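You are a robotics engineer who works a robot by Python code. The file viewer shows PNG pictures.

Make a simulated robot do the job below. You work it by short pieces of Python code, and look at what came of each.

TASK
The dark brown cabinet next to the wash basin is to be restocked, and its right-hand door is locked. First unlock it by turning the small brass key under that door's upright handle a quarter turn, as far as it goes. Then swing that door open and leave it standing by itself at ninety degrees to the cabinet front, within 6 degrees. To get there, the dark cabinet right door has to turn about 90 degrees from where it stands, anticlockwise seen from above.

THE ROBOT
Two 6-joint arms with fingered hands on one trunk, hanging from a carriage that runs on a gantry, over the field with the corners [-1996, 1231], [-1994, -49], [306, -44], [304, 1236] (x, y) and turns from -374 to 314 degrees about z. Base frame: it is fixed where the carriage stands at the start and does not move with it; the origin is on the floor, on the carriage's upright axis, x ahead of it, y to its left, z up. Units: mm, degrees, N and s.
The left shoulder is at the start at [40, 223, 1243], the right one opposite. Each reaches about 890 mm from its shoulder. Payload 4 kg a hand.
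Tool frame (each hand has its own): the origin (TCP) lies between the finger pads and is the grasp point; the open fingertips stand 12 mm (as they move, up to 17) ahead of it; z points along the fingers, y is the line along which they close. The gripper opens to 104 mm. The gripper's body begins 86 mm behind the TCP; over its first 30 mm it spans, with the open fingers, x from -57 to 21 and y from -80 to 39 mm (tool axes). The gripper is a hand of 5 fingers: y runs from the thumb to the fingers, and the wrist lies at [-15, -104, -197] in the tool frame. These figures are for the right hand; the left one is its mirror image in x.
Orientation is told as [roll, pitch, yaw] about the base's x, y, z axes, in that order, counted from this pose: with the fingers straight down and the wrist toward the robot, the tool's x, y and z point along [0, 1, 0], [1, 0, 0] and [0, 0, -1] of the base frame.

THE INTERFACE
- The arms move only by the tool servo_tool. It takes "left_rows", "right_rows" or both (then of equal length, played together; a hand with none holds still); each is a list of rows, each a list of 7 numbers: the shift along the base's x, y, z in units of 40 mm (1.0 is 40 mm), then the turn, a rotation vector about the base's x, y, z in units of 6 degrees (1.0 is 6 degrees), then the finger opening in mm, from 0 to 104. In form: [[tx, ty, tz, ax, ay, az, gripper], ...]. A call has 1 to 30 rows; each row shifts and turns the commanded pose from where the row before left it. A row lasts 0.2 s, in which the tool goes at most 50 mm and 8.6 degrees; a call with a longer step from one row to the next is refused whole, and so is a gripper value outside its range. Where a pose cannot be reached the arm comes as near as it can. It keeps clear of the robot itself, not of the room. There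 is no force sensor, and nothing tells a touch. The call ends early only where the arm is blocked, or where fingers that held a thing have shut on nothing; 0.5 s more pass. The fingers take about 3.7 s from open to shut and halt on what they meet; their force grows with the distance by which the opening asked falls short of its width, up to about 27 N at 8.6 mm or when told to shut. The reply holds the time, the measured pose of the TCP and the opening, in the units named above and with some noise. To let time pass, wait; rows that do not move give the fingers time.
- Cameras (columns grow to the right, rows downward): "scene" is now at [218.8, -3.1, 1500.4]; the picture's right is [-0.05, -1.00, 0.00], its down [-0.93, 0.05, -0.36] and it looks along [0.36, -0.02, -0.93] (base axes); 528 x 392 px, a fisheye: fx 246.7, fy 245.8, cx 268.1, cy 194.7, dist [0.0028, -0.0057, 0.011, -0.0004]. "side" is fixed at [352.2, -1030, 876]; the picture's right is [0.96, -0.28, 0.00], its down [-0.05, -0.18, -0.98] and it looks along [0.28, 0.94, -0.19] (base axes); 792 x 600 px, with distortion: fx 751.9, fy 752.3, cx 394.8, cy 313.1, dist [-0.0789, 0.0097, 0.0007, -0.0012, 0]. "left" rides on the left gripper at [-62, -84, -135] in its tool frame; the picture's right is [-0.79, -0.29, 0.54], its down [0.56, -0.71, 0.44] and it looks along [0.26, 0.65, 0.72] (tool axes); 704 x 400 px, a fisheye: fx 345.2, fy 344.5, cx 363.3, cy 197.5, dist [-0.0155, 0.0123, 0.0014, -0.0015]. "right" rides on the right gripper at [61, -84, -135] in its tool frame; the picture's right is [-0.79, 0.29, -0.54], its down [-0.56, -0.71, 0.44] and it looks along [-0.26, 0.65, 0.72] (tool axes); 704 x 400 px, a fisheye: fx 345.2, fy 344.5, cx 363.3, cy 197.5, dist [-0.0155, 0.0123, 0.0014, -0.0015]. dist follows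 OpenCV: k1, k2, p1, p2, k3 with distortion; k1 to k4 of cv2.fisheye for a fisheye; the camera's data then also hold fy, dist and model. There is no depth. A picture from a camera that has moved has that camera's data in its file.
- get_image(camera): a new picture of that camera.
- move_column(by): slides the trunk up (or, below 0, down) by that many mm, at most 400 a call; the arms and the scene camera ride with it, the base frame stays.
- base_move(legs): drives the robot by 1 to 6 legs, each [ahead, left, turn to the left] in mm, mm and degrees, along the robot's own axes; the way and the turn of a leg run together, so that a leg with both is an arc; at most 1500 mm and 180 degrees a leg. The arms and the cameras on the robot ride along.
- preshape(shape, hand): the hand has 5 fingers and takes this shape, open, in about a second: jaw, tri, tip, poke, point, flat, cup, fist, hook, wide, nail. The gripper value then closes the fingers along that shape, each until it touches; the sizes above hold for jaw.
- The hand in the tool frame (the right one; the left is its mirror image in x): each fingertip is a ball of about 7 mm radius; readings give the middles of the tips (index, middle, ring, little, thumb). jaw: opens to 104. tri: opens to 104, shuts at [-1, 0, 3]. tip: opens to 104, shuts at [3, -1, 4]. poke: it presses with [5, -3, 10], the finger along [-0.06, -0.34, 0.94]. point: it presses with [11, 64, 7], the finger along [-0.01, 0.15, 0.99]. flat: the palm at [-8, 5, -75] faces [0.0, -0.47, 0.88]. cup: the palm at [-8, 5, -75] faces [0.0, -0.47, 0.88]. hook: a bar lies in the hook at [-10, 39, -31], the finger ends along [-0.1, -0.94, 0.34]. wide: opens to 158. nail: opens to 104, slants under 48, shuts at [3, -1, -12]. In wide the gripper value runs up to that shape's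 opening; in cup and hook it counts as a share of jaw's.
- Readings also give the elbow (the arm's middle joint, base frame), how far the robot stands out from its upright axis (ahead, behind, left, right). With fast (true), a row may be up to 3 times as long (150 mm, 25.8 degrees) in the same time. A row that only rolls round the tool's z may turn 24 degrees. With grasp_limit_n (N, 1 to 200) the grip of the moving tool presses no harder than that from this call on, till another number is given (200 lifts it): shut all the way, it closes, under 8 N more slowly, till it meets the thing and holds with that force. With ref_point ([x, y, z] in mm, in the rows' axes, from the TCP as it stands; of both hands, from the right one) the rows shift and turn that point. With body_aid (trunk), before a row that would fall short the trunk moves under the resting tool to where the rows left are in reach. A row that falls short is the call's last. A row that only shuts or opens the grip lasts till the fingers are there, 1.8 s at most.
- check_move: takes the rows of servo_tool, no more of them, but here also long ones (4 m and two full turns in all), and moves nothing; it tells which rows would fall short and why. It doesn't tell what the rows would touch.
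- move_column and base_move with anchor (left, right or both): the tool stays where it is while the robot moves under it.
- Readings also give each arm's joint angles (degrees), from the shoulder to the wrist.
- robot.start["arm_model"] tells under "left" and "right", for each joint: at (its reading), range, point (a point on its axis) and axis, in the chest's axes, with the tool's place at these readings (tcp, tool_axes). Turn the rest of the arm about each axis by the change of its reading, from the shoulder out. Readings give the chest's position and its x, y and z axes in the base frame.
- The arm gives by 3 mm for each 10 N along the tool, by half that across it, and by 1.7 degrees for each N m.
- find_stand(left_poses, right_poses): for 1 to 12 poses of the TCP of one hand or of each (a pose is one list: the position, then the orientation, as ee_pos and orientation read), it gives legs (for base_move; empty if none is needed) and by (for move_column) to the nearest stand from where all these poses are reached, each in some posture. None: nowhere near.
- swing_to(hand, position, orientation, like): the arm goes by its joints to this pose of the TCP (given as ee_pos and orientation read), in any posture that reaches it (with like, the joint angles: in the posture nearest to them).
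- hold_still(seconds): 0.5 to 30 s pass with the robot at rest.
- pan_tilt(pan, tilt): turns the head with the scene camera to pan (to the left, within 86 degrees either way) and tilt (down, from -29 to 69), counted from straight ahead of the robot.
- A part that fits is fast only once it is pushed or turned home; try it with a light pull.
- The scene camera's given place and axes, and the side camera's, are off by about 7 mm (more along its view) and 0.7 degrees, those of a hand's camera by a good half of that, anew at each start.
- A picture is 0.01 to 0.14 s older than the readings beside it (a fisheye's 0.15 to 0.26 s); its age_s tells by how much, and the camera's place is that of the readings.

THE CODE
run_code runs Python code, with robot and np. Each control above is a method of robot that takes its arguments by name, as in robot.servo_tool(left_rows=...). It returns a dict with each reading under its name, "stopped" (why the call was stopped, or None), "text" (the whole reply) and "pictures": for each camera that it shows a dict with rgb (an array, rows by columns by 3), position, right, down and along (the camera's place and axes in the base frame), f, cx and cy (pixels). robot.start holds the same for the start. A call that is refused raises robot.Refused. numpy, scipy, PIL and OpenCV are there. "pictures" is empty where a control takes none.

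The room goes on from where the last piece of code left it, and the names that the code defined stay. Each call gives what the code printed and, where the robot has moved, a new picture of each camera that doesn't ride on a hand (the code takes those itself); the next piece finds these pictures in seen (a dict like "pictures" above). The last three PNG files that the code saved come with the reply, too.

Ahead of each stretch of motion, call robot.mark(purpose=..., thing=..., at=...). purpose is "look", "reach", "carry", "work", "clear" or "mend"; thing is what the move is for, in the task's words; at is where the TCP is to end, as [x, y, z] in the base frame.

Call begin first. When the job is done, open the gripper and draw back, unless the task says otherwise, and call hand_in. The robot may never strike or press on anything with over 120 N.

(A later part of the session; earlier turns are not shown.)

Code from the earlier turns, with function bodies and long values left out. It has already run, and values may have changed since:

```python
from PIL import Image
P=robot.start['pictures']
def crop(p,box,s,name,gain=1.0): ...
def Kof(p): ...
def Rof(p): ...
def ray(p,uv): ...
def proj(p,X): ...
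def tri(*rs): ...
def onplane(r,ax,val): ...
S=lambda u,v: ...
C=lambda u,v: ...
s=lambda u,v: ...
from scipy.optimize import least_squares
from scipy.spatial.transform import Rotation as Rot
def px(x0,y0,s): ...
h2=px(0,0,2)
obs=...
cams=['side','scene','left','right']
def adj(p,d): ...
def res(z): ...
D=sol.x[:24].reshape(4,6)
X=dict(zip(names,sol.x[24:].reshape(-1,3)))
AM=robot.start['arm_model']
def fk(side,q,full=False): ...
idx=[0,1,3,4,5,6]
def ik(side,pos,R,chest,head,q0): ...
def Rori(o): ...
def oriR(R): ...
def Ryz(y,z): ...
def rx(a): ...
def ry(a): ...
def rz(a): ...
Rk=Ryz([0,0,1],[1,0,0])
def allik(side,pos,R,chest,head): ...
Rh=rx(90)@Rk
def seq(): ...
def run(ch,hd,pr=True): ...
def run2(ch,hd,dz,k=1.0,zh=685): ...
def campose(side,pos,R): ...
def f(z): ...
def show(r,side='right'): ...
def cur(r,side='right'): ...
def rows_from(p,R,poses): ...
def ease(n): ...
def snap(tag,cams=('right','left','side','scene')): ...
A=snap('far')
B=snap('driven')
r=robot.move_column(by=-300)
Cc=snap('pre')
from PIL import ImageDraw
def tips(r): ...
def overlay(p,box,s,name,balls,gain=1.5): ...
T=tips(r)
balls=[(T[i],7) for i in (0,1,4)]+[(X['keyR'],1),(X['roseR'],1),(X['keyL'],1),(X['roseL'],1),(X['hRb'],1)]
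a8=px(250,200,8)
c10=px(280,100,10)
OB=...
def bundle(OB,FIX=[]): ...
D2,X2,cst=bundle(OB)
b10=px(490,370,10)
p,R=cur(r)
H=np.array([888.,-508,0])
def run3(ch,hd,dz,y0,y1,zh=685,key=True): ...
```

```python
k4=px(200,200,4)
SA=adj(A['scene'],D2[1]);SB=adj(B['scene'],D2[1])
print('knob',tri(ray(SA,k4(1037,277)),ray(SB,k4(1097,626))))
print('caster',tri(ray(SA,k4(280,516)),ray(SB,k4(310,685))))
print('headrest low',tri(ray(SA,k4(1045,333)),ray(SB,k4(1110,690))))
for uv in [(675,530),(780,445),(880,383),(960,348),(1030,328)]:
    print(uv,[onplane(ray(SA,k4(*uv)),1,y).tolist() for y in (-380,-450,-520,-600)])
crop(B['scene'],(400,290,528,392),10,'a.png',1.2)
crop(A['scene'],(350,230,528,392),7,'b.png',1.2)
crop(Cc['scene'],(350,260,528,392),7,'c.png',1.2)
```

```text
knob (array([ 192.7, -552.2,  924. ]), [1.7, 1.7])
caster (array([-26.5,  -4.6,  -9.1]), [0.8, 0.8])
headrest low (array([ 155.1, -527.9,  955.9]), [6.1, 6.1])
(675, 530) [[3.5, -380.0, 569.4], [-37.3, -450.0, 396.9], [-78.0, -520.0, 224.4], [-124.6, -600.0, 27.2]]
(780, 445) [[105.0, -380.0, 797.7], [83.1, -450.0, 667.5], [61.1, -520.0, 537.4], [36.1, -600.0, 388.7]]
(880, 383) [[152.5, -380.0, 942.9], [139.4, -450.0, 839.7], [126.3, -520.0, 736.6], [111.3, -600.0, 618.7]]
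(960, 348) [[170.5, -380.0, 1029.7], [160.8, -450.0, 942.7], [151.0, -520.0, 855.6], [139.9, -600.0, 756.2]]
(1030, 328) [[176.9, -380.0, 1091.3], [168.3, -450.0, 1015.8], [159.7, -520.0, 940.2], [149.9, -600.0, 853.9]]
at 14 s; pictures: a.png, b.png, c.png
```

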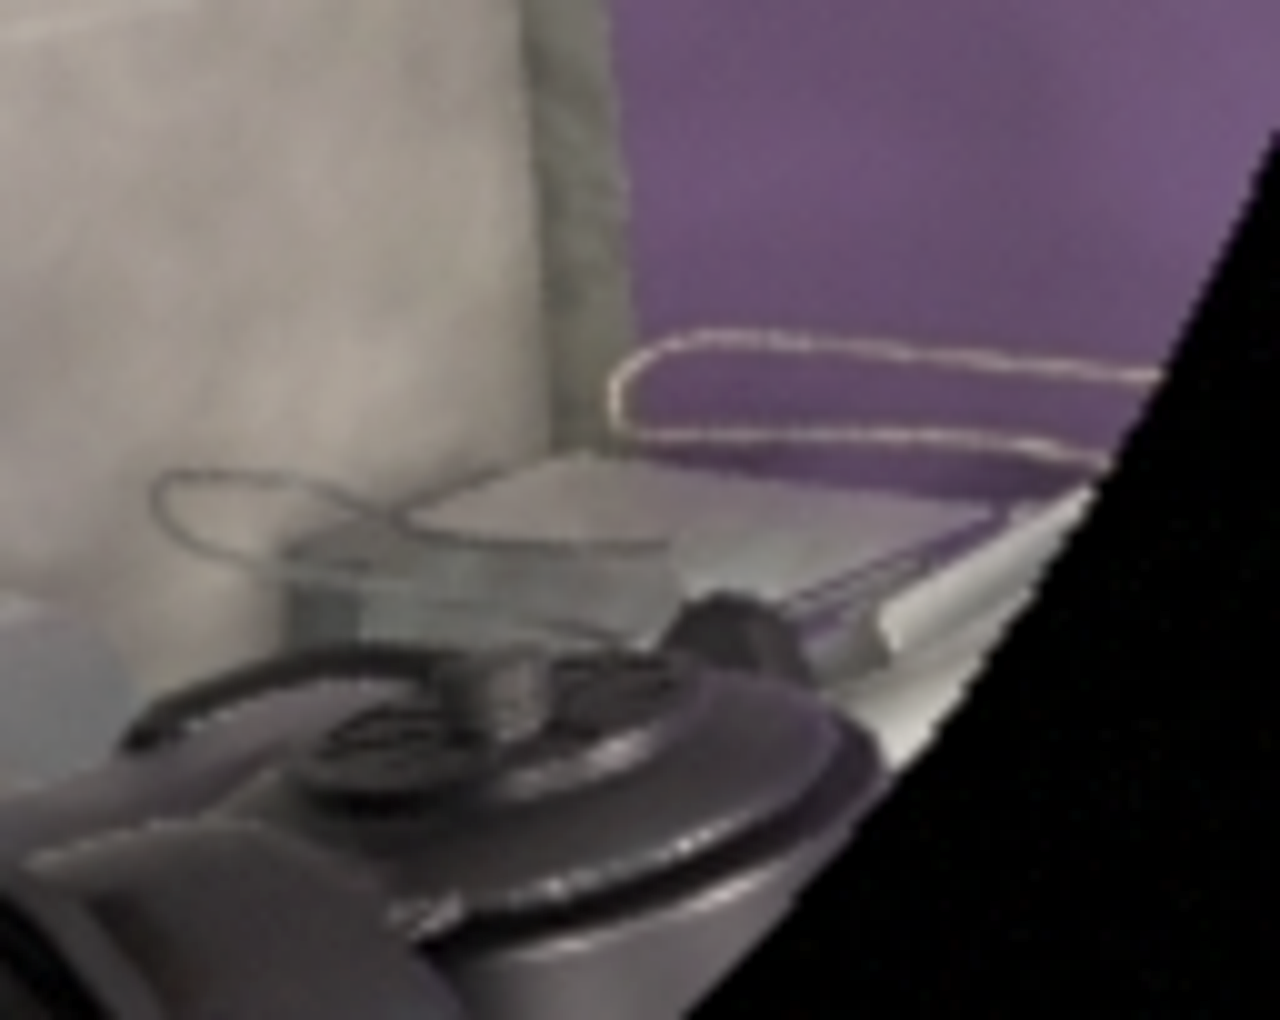

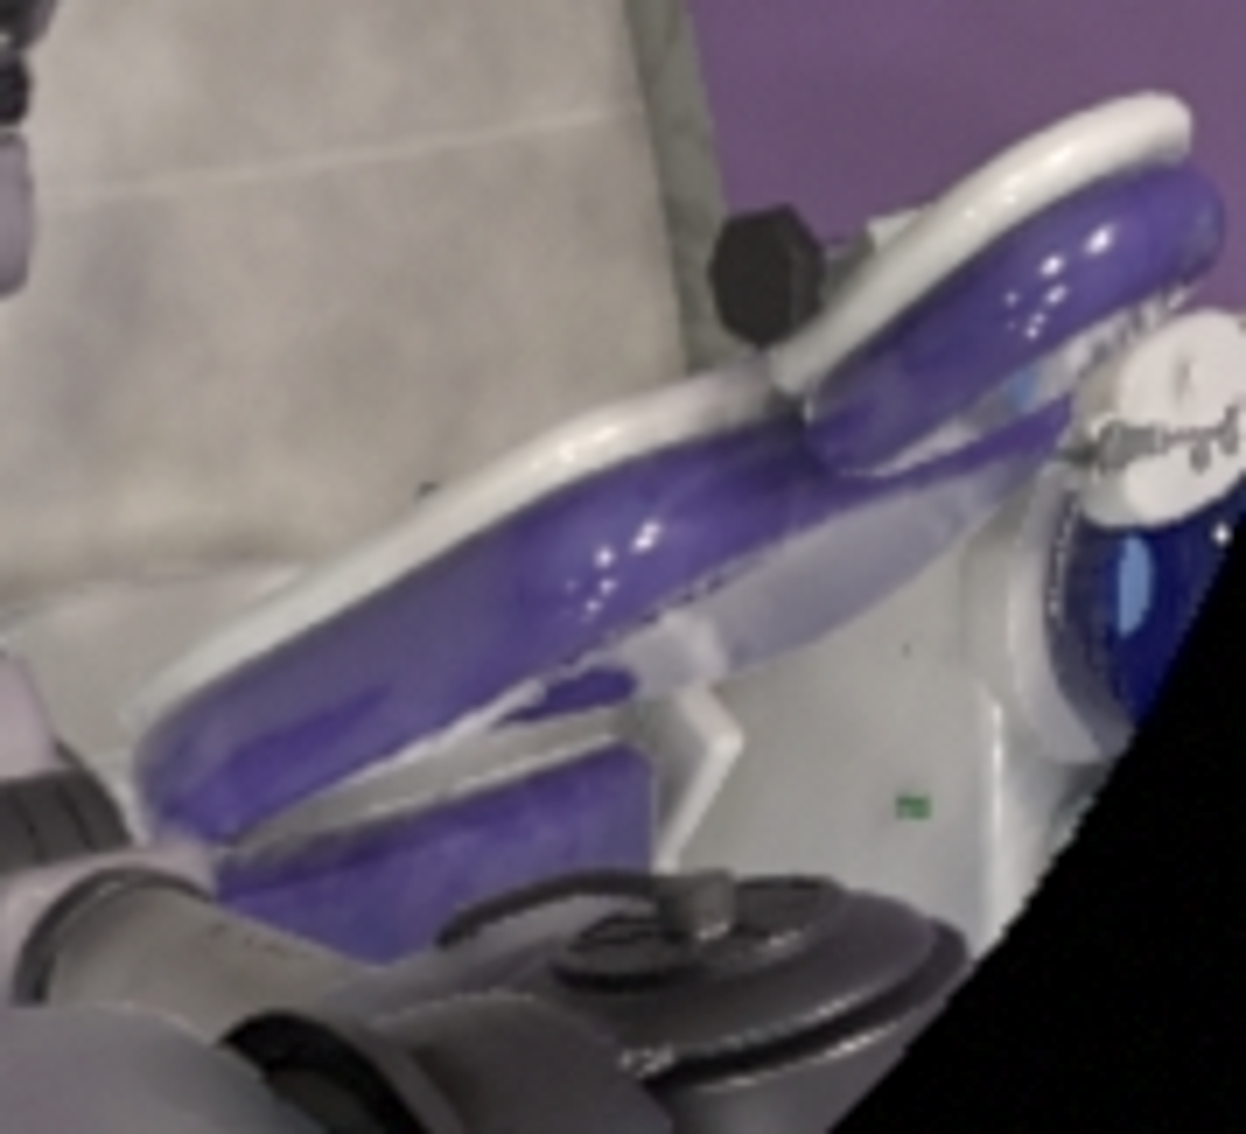

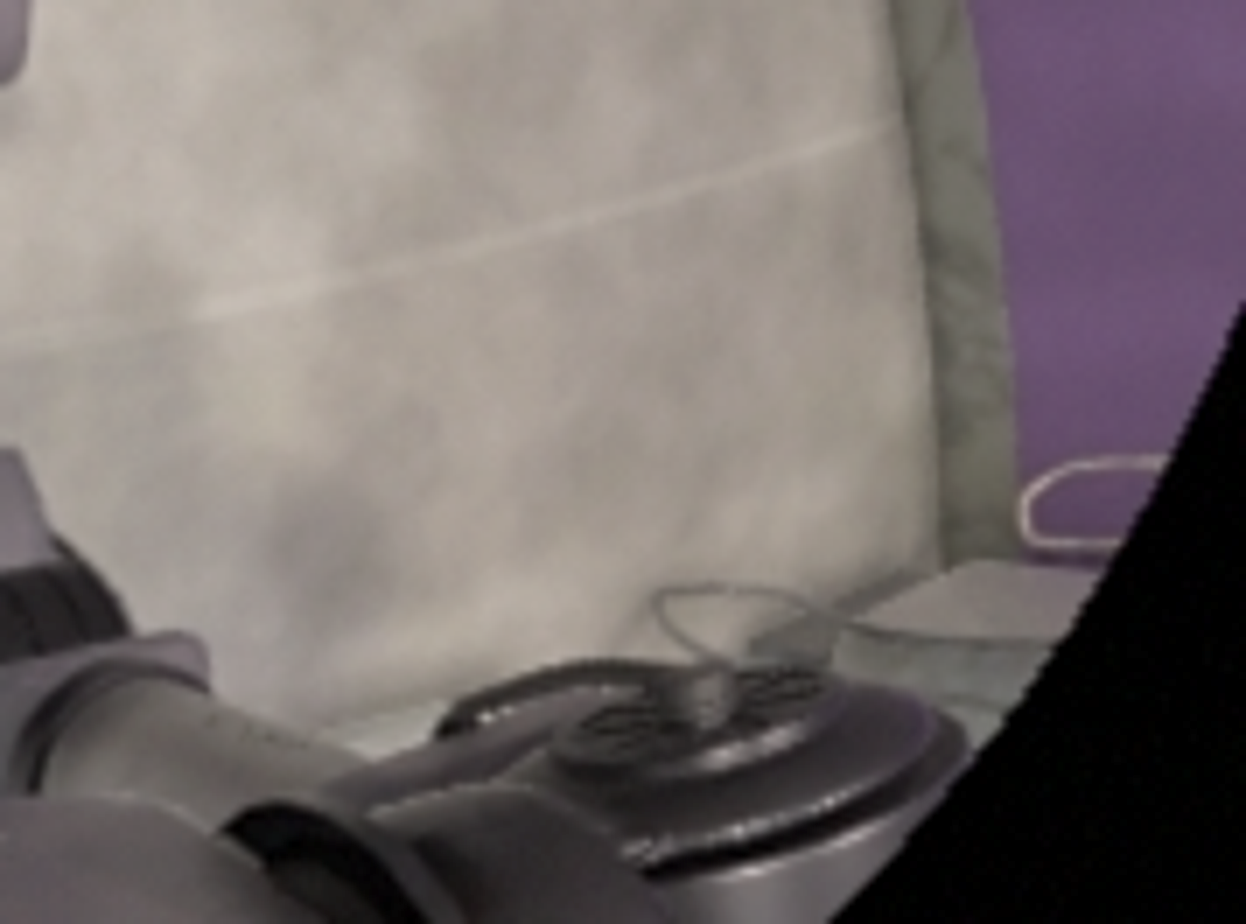

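```python
import time
m=AM['right']; PT=np.array(m['point'])[idx]; AX=np.array(m['axis'])[idx]; AX/=np.linalg.norm(AX,axis=1)[:,None]; AT=np.array(m['at'])[idx]; TC=np.array(m['tcp']); TA=Rot.from_matrix(np.array(m['tool_axes']).T).as_matrix()
def fkb(Q):
    N=len(Q); Rr=np.tile(np.eye(3),(N,1,1)); t=np.zeros((N,3)); pts=[];axs=[]
    for i in range(6):
        pts.append(Rr@PT[i]+t); axs.append(Rr@AX[i])
        a=AX[i];K=np.array([[0,-a[2],a[1]],[a[2],0,-a[0]],[-a[1],a[0],0]]);th=np.radians(Q[:,i]-AT[i])[:,None,None]
        Ri=np.eye(3)+np.sin(th)*K+(1-np.cos(th))*(K@K)
        t=t+np.einsum('nij,nj->ni',Rr,PT[i]-Ri@PT[i]); Rr=Rr@Ri
    return Rr@TC+t,Rr@TA,np.stack(pts,1),np.stack(axs,1)
def ikb(Q,pos,Rt,it=8):
    for _ in range(it):
        p,Rr,pts,axs=fkb(Q)
        e=np.c_[pos-p,300*Rot.from_matrix(Rt@Rr.transpose(0,2,1)).as_rotvec()]
        J=np.concatenate([np.cross(axs,p[:,None]-pts),300*axs],2).transpose(0,2,1)
        dq=np.linalg.solve(J.transpose(0,2,1)@J+30*np.eye(6),np.einsum('nji,nj->ni',J,e)[...,None])[...,0]
        dq*=np.minimum(1,.35/(np.abs(dq).max(1)+1e-9))[:,None]; Q=Q+np.degrees(dq)
    return Q,np.linalg.norm(e,axis=1),pts
ce=np.array([[0,-385,560],[100,-395,770],[140,-440,850],[158,-520,910],[160,-510,960],[215,-540,1120],[222,-552,924],[193,-535,924]],float)
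CH=np.concatenate([np.linspace(ce[i],ce[i+1],4) for i in range(len(ce)-1)])
rng=np.random.default_rng(0); N=4000
par=np.c_[rng.uniform(280,302,N),rng.uniform(0,200,N),rng.uniform(-10,25,N),rng.uniform(940,1200,N),rng.uniform(-5,20,N),rng.uniform(50,80,N),rng.uniform(0,20,N),rng.uniform(640,725,N)]
def evalp(par):
    N=len(par); Rc=Rot.from_euler('z',par[:,2:3],degrees=True).as_matrix(); Q=np.tile([9,4,51,2,66,3.],(N,1))
    out={}
    def go(Q,pos,Rt,cz):
        ch=np.c_[par[:,:2],cz]; Q,e,pts=ikb(Q,np.einsum('nji,nj->ni',Rc,pos-ch),Rc.transpose(0,2,1)@Rt)
        return Q,e,np.einsum('nij,nkj->nki',Rc,pts)+ch[:,None]
    Qs=[];es=[];cl=[]
    for a in (0,35,70,100):
        Q,e,pts=go(Q,np.array([857,-197,540.]),rx(a)@Rk,np.full(N,943.));Qs.append(Q);es.append(e)
    for a in (-1,0,10,20,30,40,50,60,70,80,92,-2):
        aa={-1:0,-2:90}.get(a,a)
        Rt=Rot.from_euler('ZY',np.c_[par[:,4]+(par[:,5]-par[:,4])*aa/90,par[:,6]],degrees=True).as_matrix()@Rh
        pos=np.tile(H+rz(aa)@(np.array([858,-189,0])-H),(N,1));pos[:,2]=par[:,7]
        if a<0: pos=pos-35*Rt[:,:,2]
        Q,e,pts=go(Q,pos,Rt,par[:,3]);Qs.append(Q);es.append(e)
        cl.append(np.linalg.norm(pts[:,2,None]-CH,axis=2).min(1))
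    Qs=np.stack(Qs,1)
    return np.c_[Qs[:,:,0].min(1),Qs[:,:,1].min(1),Qs[:,:,2].min(1),Qs[:,:,2].max(1),Qs[:,:,4].min(1),Qs[:,:,4].max(1),np.min(cl,0),np.max(es,0)]
t=time.time();E=evalp(par);print(time.time()-t)
def score(par,E): return np.min([(E[:,0]+66)/8,(E[:,1]+11)/4,(E[:,2]-8)/18,(144-E[:,3])/6,E[:,4]/15,(115-E[:,5])/10,(E[:,6]-65)/45,3-E[:,7]],0)
sc=score(par,E)
for i in np.argsort(-sc)[:25]: print(par[i].round(0),E[i].round(0),sc[i].round(2))
```

```text
1.5250132083892822
[ 281.   96.    1. 1106.    6.   56.   19.  676.] [-59.  -6.  21. 120.  32.  82.  95.   0.] 0.66
[ 283.   75.    5. 1120.    4.   52.   15.  675.] [-59.  -5.  34. 119.  34.  75.  95.   0.] 0.66
[ 295.   17.   11. 1175.    9.   52.    8.  695.] [-54.  -8.  29. 110.  29.  84. 101.   0.] 0.64
[ 281.   22.   16. 1157.   16.   51.    8.  699.] [-61.  -3.  39. 114.  33.  80.  89.   0.] 0.53
[ 282.   32.   12. 1103.   11.   53.    0.  671.] [-57.  -5.  26. 113.  32.  90.  86.   0.] 0.47
[ 296.   95.    4. 1104.    9.   53.   18.  663.] [-62.  -4.  27. 120.  34.  79. 105.   0.] 0.44
[ 288.    0.   16. 1119.    8.   62.    5.  672.] [-60.  -6.  16. 115.  33.  98.  84.   2.] 0.42
[ 286.    6.   12. 1137.   15.   55.   13.  648.] [-54.  -9.  36. 111.  25.  78.  83.   0.] 0.39
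[ 296.   49.    5. 1150.   16.   58.   16.  702.] [-58. -10.  36. 119.  25.  77.  78.   0.] 0.28
[ 295.   29.    9. 1113.    1.   51.   13.  656.] [-61.  -9.  53. 119.  34.  70.  75.   0.] 0.23
[ 285.   69.    6. 1173.    3.   50.   10.  718.] [-55.  -5.  12. 115.  32.  89. 113.   0.] 0.22
[ 294.   20.   13. 1144.   -4.   56.   20.  664.] [-64.  -7.  48. 120.  38.  71.  75.   0.] 0.21
[ 290.   65.    2. 1142.   11.   54.   20.  691.] [-57. -10.  45. 120.  27.  67.  80.   0.] 0.21
[ 297.   60.    3. 1082.   -1.   56.   10.  660.] [-60. -10.  35. 122.  32.  81.  74.   0.] 0.19
[ 297.   18.   13. 1167.    9.   53.   17.  698.] [-65.  -7.  54. 120.  35.  69.  75.   0.] 0.15
[ 285.   89.   -3. 1065.   18.   51.    4.  689.] [-55. -10.  39. 121.  20.  77.  69.   0.] 0.1
[ 295.   14.   17. 1141.   -1.   64.   19.  656.] [-64.  -4.  10. 118.  38.  95.  90.   2.] 0.1
[ 297.   68.    1. 1086.    4.   54.    5.  679.] [-56. -11.  32. 121.  26.  83.  83.   0.] 0.09
[ 281.   82.    6. 1110.    8.   53.    9.  702.] [-65.  -3.  32. 122.  36.  81.  91.   0.] 0.06
[ 295.   18.   14. 1095.   11.   55.   13.  643.] [-66.  -6.  49. 120.  34.  75.  81.   0.] 0.04
[ 301.   32.    7. 1111.    5.   50.    0.  673.] [-53. -11.  34. 112.  28.  85.  86.   0.] 0.02
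[ 285.   86.   -3. 1069.    7.   53.   10.  688.] [-63. -11.  46. 125.  29.  72.  73.   0.] 0.02
[ 297.   29.    7. 1132.    3.   53.    6.  694.] [-58. -11.  44. 118.  28.  78.  77.   0.] 0.01
[ 296.  126.   -8. 1099.   -1.   51.   14.  704.] [-50. -11.  10. 122.  28.  87. 108.   0.] -0.01
[ 292.   60.    1. 1087.    3.   59.    5.  705.] [-63. -11.  37. 126.  29.  84.  68.   0.] -0.03
at 14 s; pictures: none, as the robot has not moved
```

```python
N=3000
par=np.c_[np.full(N,296),np.full(N,32),np.full(N,11.2),rng.uniform(1060,1230,N),rng.uniform(-10,15,N),rng.uniform(50,75,N),rng.uniform(0,12,N),rng.uniform(650,720,N)]
E=evalp(par);sc=score(par,E)
for i in np.argsort(-sc)[:6]: print(par[i].round(0),E[i].round(0),sc[i].round(2))
robot.mark(purpose='reach',thing='small brass key',at=[857,-197,540])
r=robot.base_move(legs=[[15,0,11]],anchor='right'); show(r)
p,R=cur(r)
for sgn in (1,-1):
    ps=[([856,-197,540],Rk,30)]+[([856,-197,540],rx(sgn*a)@Rk,0) for a in range(10,111,10)]
    print(robot.check_move(right_rows=rows_from(p,R,ps))['text'].split('\n')[0])
Dd=snap('pre2')
T=tips(r); balls=[(T[i],7) for i in (0,1,4)]+[(X2['keyR'],1),(X2['roseR'],1),(X2['roseR'],11),(X2['hRb'],1)]
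overlay(adj(Dd['right'],D2[3]),(250,200,420,350),8,'a.png',balls)
```

```text
[ 296.   32.   11. 1128.   10.   51.   10.  653.] [-56.  -6.  27. 112.  30.  84. 103.   0.] 0.84
[ 296.   32.   11. 1159.   14.   51.    0.  719.] [-56.  -6.  24. 112.  29.  91. 102.   0.] 0.83
[ 296.   32.   11. 1157.    5.   51.    3.  713.] [-58.  -6.  31. 114.  33.  87. 100.   0.] 0.78
[ 296.   32.   11. 1141.    2.   52.    7.  676.] [-57.  -6.  26. 113.  34.  86. 100.   0.] 0.78
[ 296.   32.   11. 1165.    3.   52.   11.  692.] [-58.  -6.  33. 114.  34.  81. 100.   0.] 0.77
[ 296.   32.   11. 1152.   15.   51.    6.  694.] [-57.  -6.  32. 113.  29.  83.  99.   0.] 0.76
stopped None clock 16.0
  right_ee_pos [764.5, -198.1, 540.5]
  right_orientation [21.0, -89.7, -20.7]
  right_width 31.9
  right_fingertips [[7.1, 22.5, 4.5], [-10.3, 22.0, 4.2], [-26.4, -7.3, -54.6], [-41.4, -9.8, -60.7], [0.3, -22.7, 2.9]]
  right_joint angles [-18.4, 1.2, 0.0, 82.9, 10.9, 63.0, -10.8]
  right_elbow [297.0, -204.0, 606.7]
  robot x, y, heading [288.7, 30.5, 11.5]
  chest position [291.1, 31.3, 943.6]
every row is in reach
every row is in reach
at 16 s; pictures: scene, side, a.png
```

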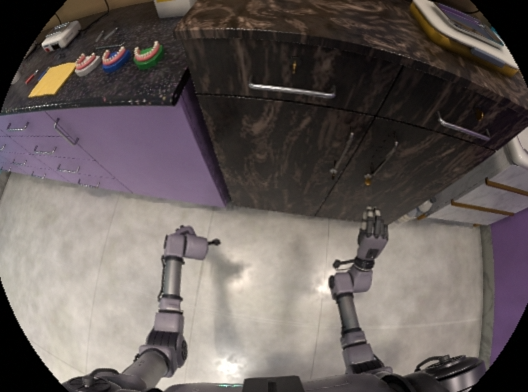

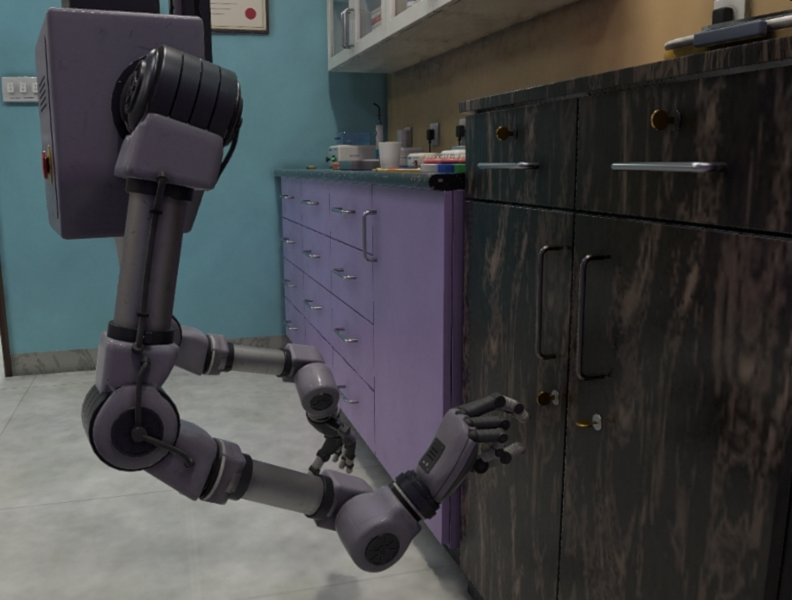

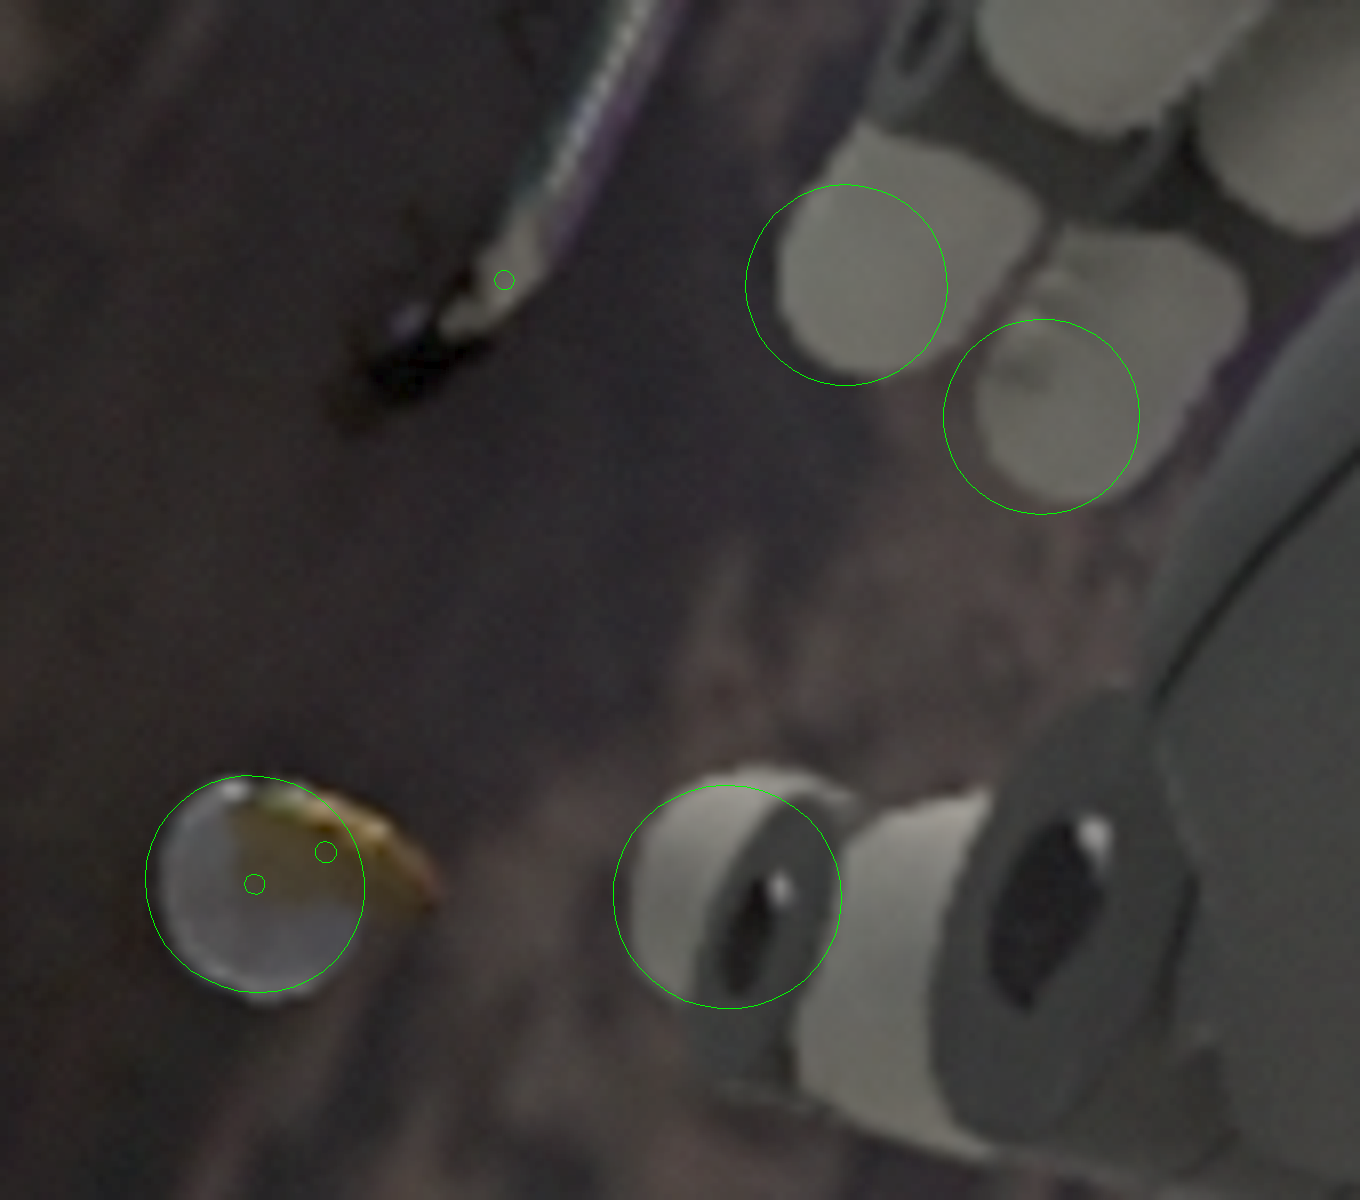

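```python
from scipy.spatial.transform import Slerp
def path(p,R,p2,R2,n,g):
    sl=Slerp([0,1],Rot.from_matrix([R,R2]))
    return [(p+t*(np.array(p2)-p),sl(min(t,1)).as_matrix(),g) for t in ease(n)]
p,R=cur(r)
robot.mark(purpose='reach',thing='small brass key',at=[856,-197,540])
r=robot.servo_tool(right_rows=rows_from(p,R,path(p,R,[856,-197,540.3],Rk,8,18))); show(r)
def look(tag,extra=[],rbox=(300,210,440,330),sbox=(540,380,640,460)):
    d=snap(tag); T=tips(r); balls=[(T[i],7) for i in (0,1,4)]+extra
    overlay(adj(d['right'],D2[3]),rbox,8,'a.png',balls)
    overlay(adj(d['side'],D2[0]),sbox,10,'b.png',balls)
    u,v=proj(adj(d['scene'],D2[1]),cur(r)[0])[0].astype(int)
    overlay(adj(d['scene'],D2[1]),(u-30,v-30,u+30,v+30),12,'c.png',balls)
    return d
E_=look('atkey',[(X2['keyR'],1),(X2['roseR'],1)])
```

```text
stopped None clock 18.0
  right_ee_pos [855.4, -196.4, 542.2]
  right_orientation [107.2, -89.8, -107.0]
  right_width 17.4
  right_fingertips [[6.5, 16.1, 3.8], [-9.9, 15.7, 3.7], [-26.4, -7.3, -54.6], [-42.1, -10.0, -61.9], [-1.2, -16.7, 3.2]]
  right_joint angles [-3.8, 3.0, 0.0, 69.8, 12.4, 61.7, -10.3]
  right_elbow [385.1, -199.7, 594.6]
  robot x, y, heading [288.7, 30.5, 11.6]
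  chest position [290.8, 31.5, 943.7]
at 18 s; pictures: scene, side, a.png, b.png, c.png
```

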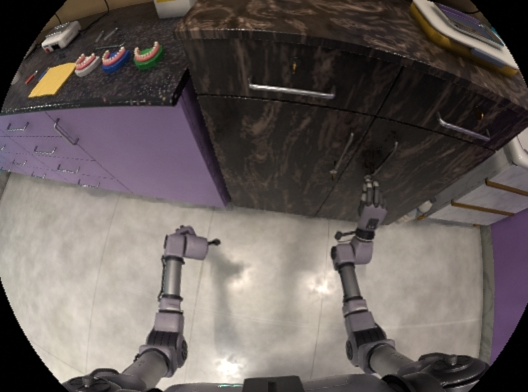

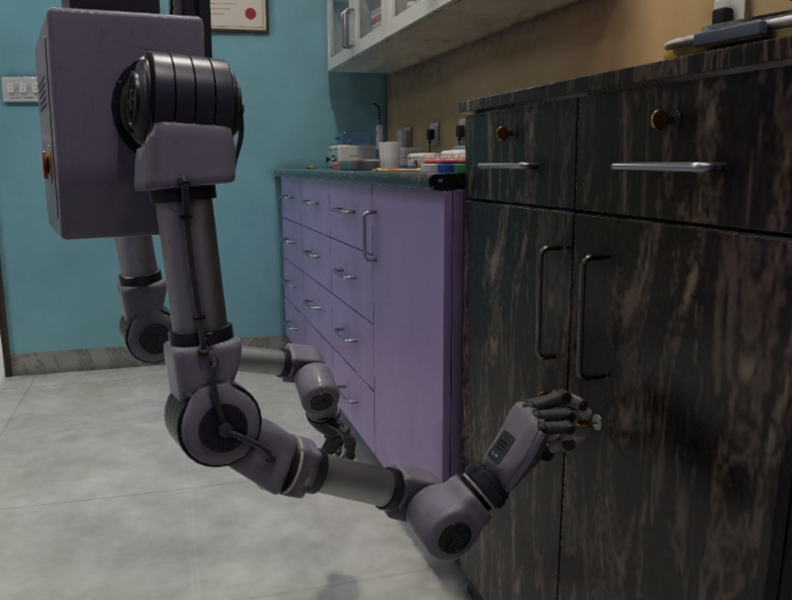

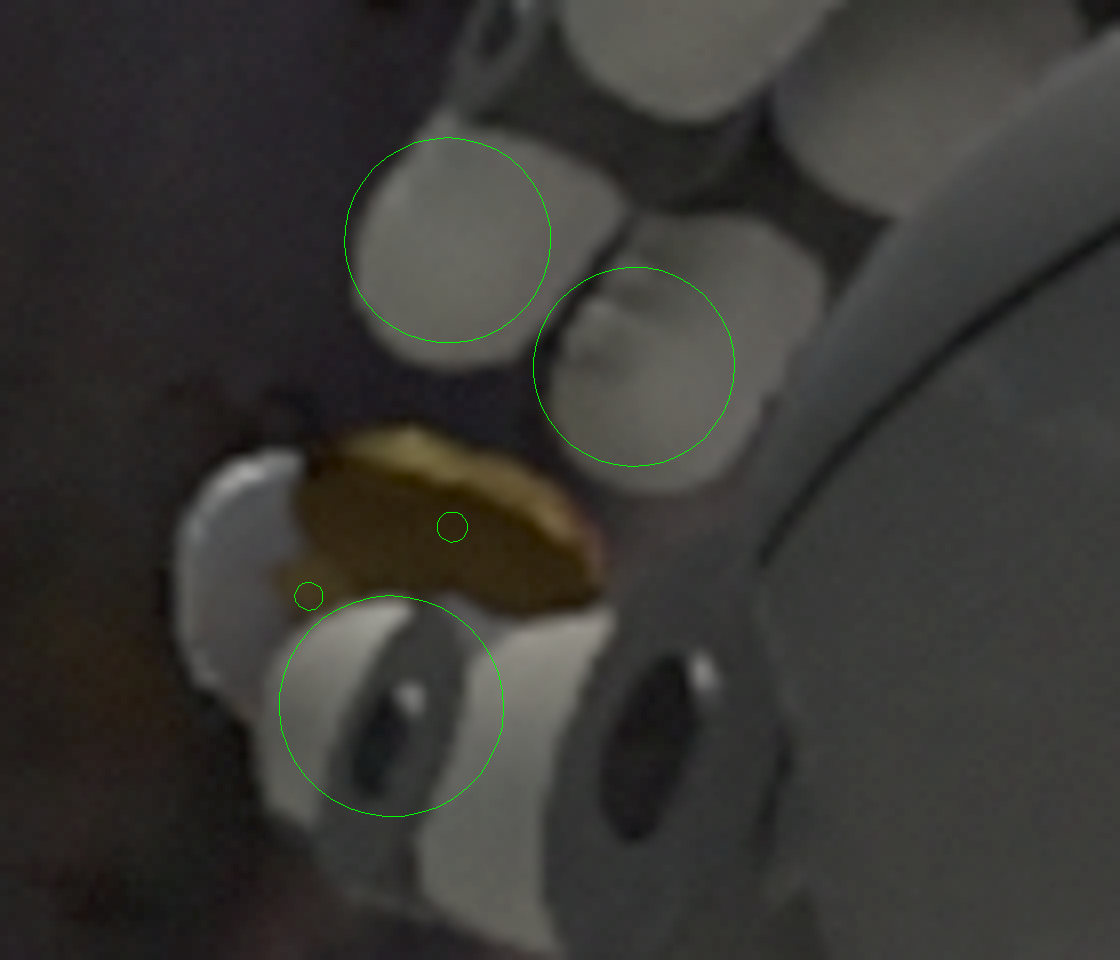

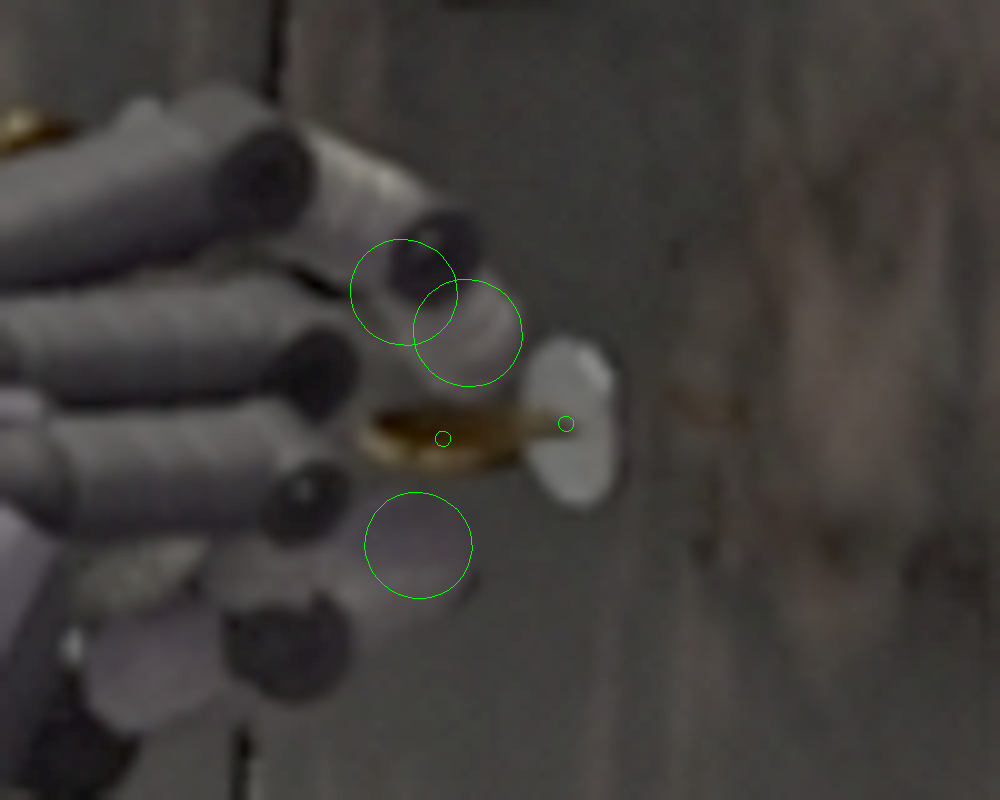

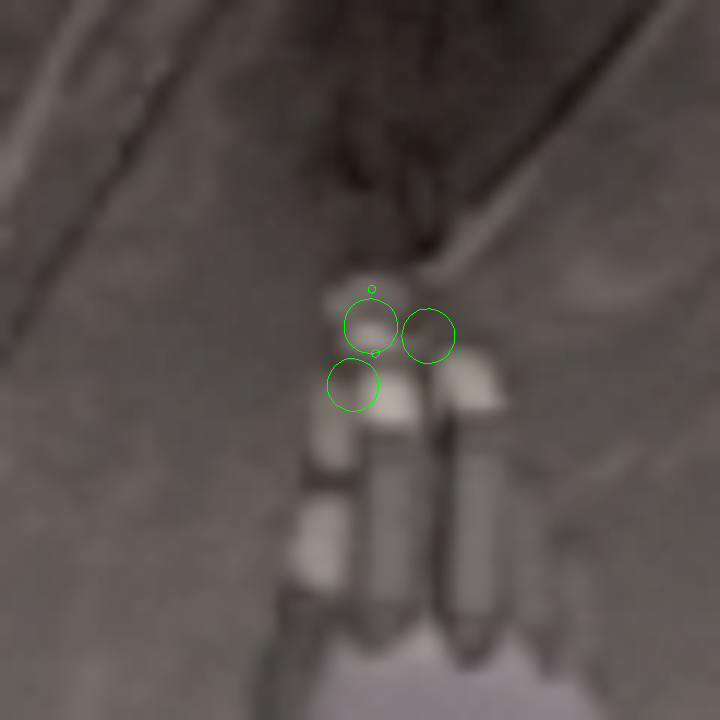

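```python
robot.mark(purpose='reach',thing='small brass key',at=[857,-197,541])
r=robot.servo_tool(right_rows=[[2/40,0,-1/40,0,0,0,0],[0,0,0,0,0,0,0],[0,0,0,0,0,0,0]],grasp_limit_n=15); show(r)
def disc(ang,c=None,rad=11):
    c=X2['keyR'] if c is None else c
    return [(c+rx(ang)@[rad*np.cos(t),rad*np.sin(t),0],.25) for t in np.linspace(0,2*np.pi,24,endpoint=False)]
F0=look('pinched',disc(0))
```

```text
stopped None clock 19.0
  right_ee_pos [857.2, -197.1, 540.4]
  right_orientation [97.7, -89.9, -97.5]
  right_width 0.1
  right_fingertips [[6.0, 6.5, 5.2], [-9.8, 7.4, 4.7], [-26.4, -7.3, -54.6], [-42.1, -10.0, -61.9], [-0.1, -6.6, 3.9]]
  right_joint angles [-3.5, 3.0, 0.0, 69.3, 12.4, 61.9, -10.3]
  right_elbow [388.5, -196.1, 596.5]
  robot x, y, heading [288.6, 30.5, 11.6]
  chest position [290.6, 31.5, 943.7]
at 19 s; pictures: scene, side, a.png, b.png, c.png
```

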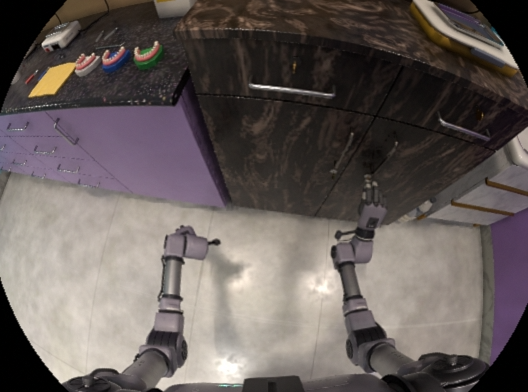

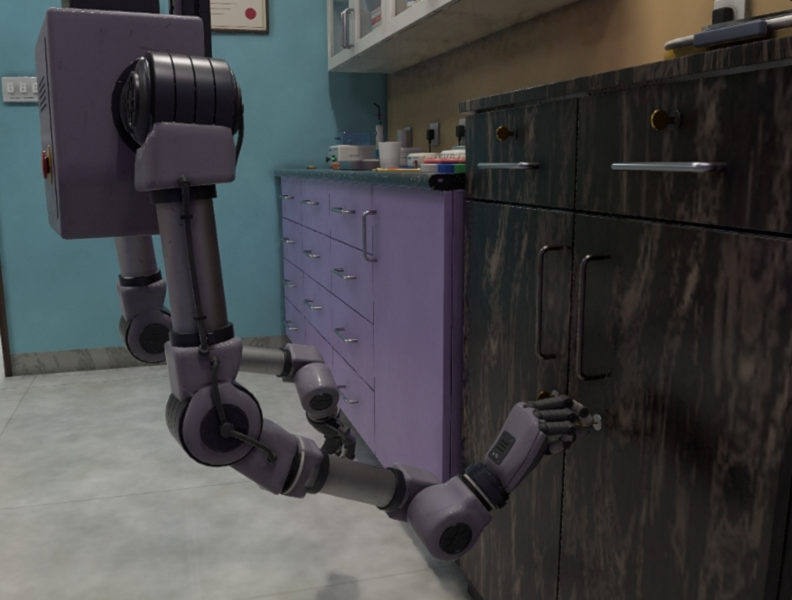

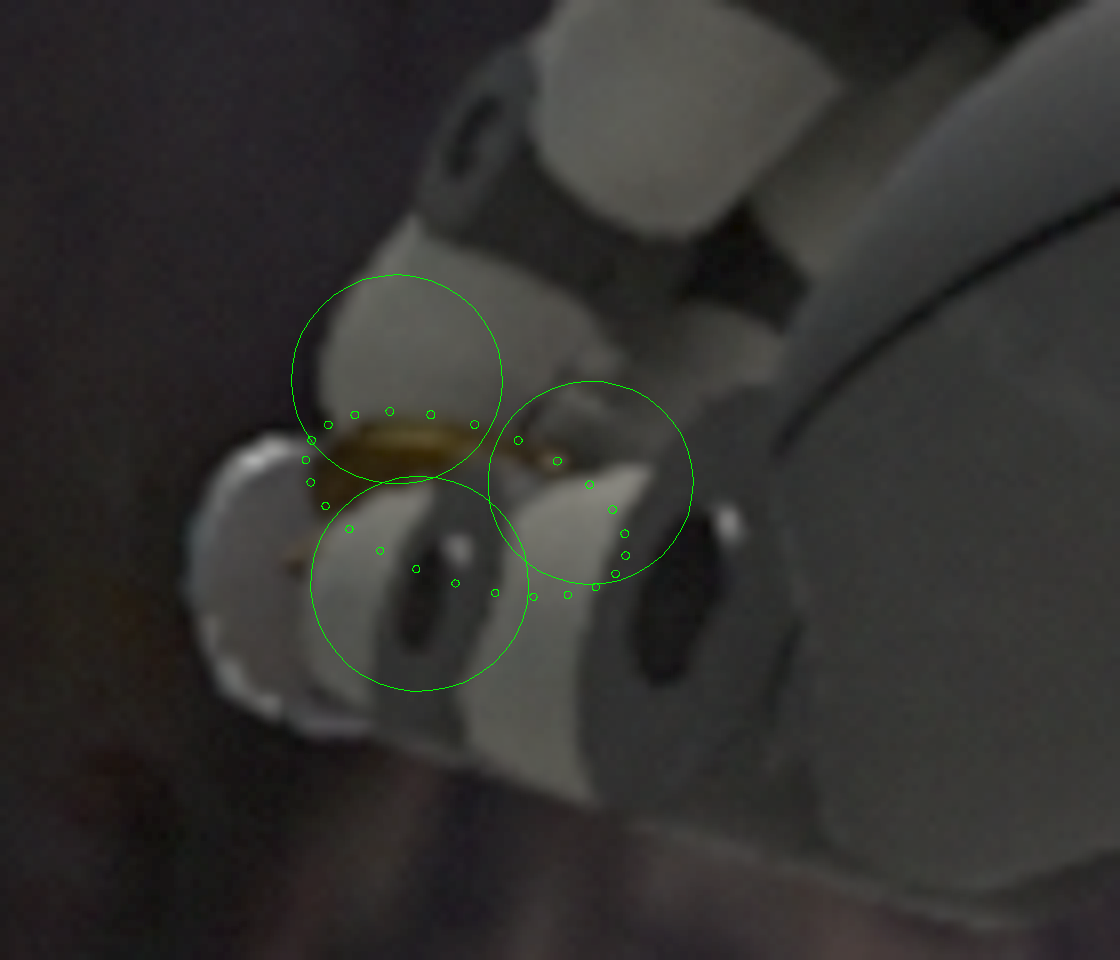

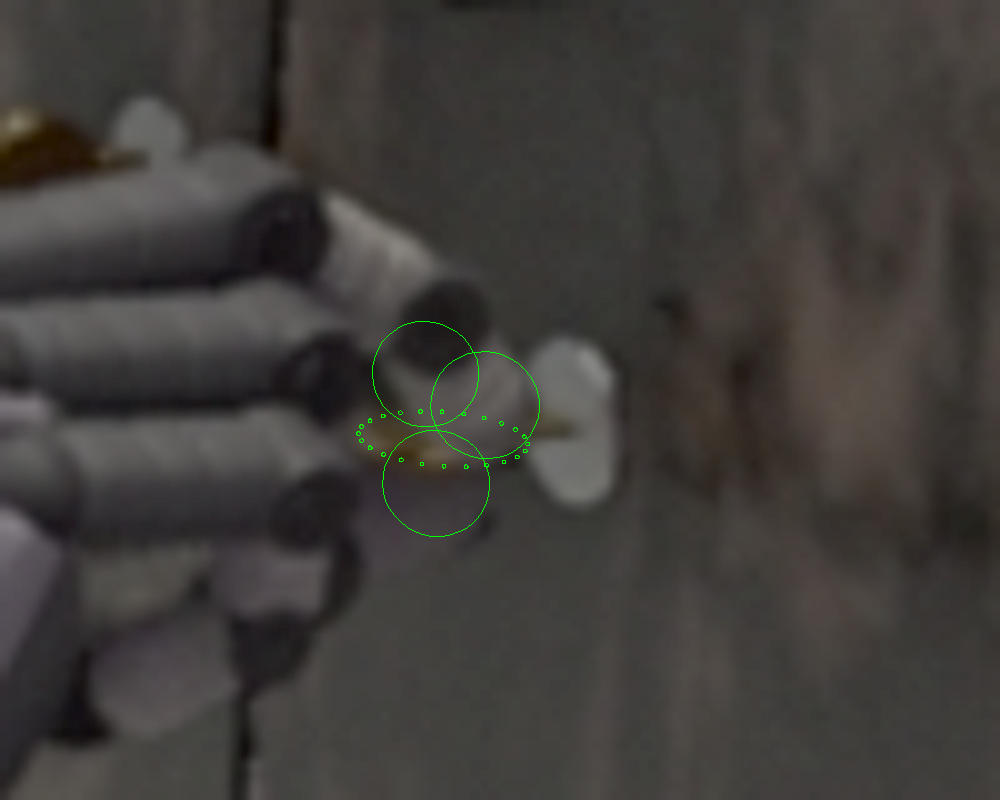

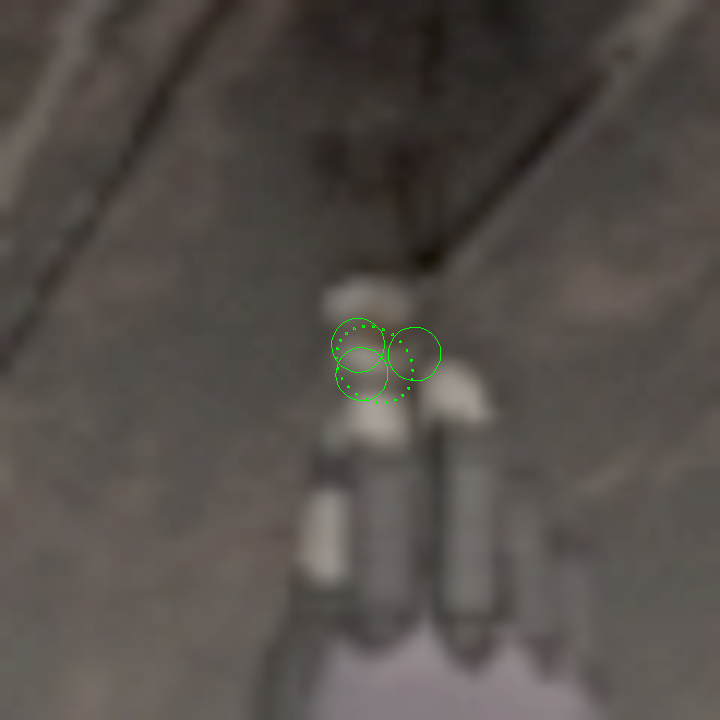

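```python
KA=np.array([861,-198.4,540.3])
def turn(steps,**kw):
    p,R=cur(r)
    return robot.servo_tool(right_rows=[[0,0,0,s/6,0,0,0] for s in steps],ref_point=(R@[-1.4,0,4]).tolist(),**kw)
def rollof(r): return np.degrees(Rot.from_matrix(cur(r)[1]@Rk.T).as_rotvec()).round(1)
robot.mark(purpose='work',thing='small brass key',at=[857,-198,541])
r=turn([3,5,5,3]); show(r); print(rollof(r))
F1=snap('t16')
def pair(ds,cam,box,s,name,gain=1.7):
    ims=[]
    for d in ds:
        crop(d[cam],box,s,'tmp.jpg',gain); ims.append(np.asarray(Image.open('tmp.jpg')))
    Image.fromarray(np.hstack(ims)).save(name)
pair([F0,F1],'right',(310,230,400,320),8,'a.png')
pair([F0,F1],'side',(555,395,615,455),12,'b.png')
```

```text
stopped None clock 20.3
  right_ee_pos [857.3, -196.7, 540.5]
  right_orientation [89.2, -73.9, -89.0]
  right_width 0.1
  right_fingertips [[6.1, 6.1, 3.7], [-10.3, 6.8, 2.9], [-26.7, -5.8, -65.0], [-41.7, -9.5, -69.0], [0.1, -5.8, 3.3]]
  right_joint angles [-3.3, 0.1, 0.0, 72.1, 21.3, 60.3, -4.6]
  right_elbow [384.3, -179.6, 595.5]
  robot x, y, heading [288.7, 30.5, 11.6]
  chest position [290.7, 31.5, 943.6]
[16.1  0.3  0.2]
at 20 s; pictures: scene, side, a.png, b.png
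```

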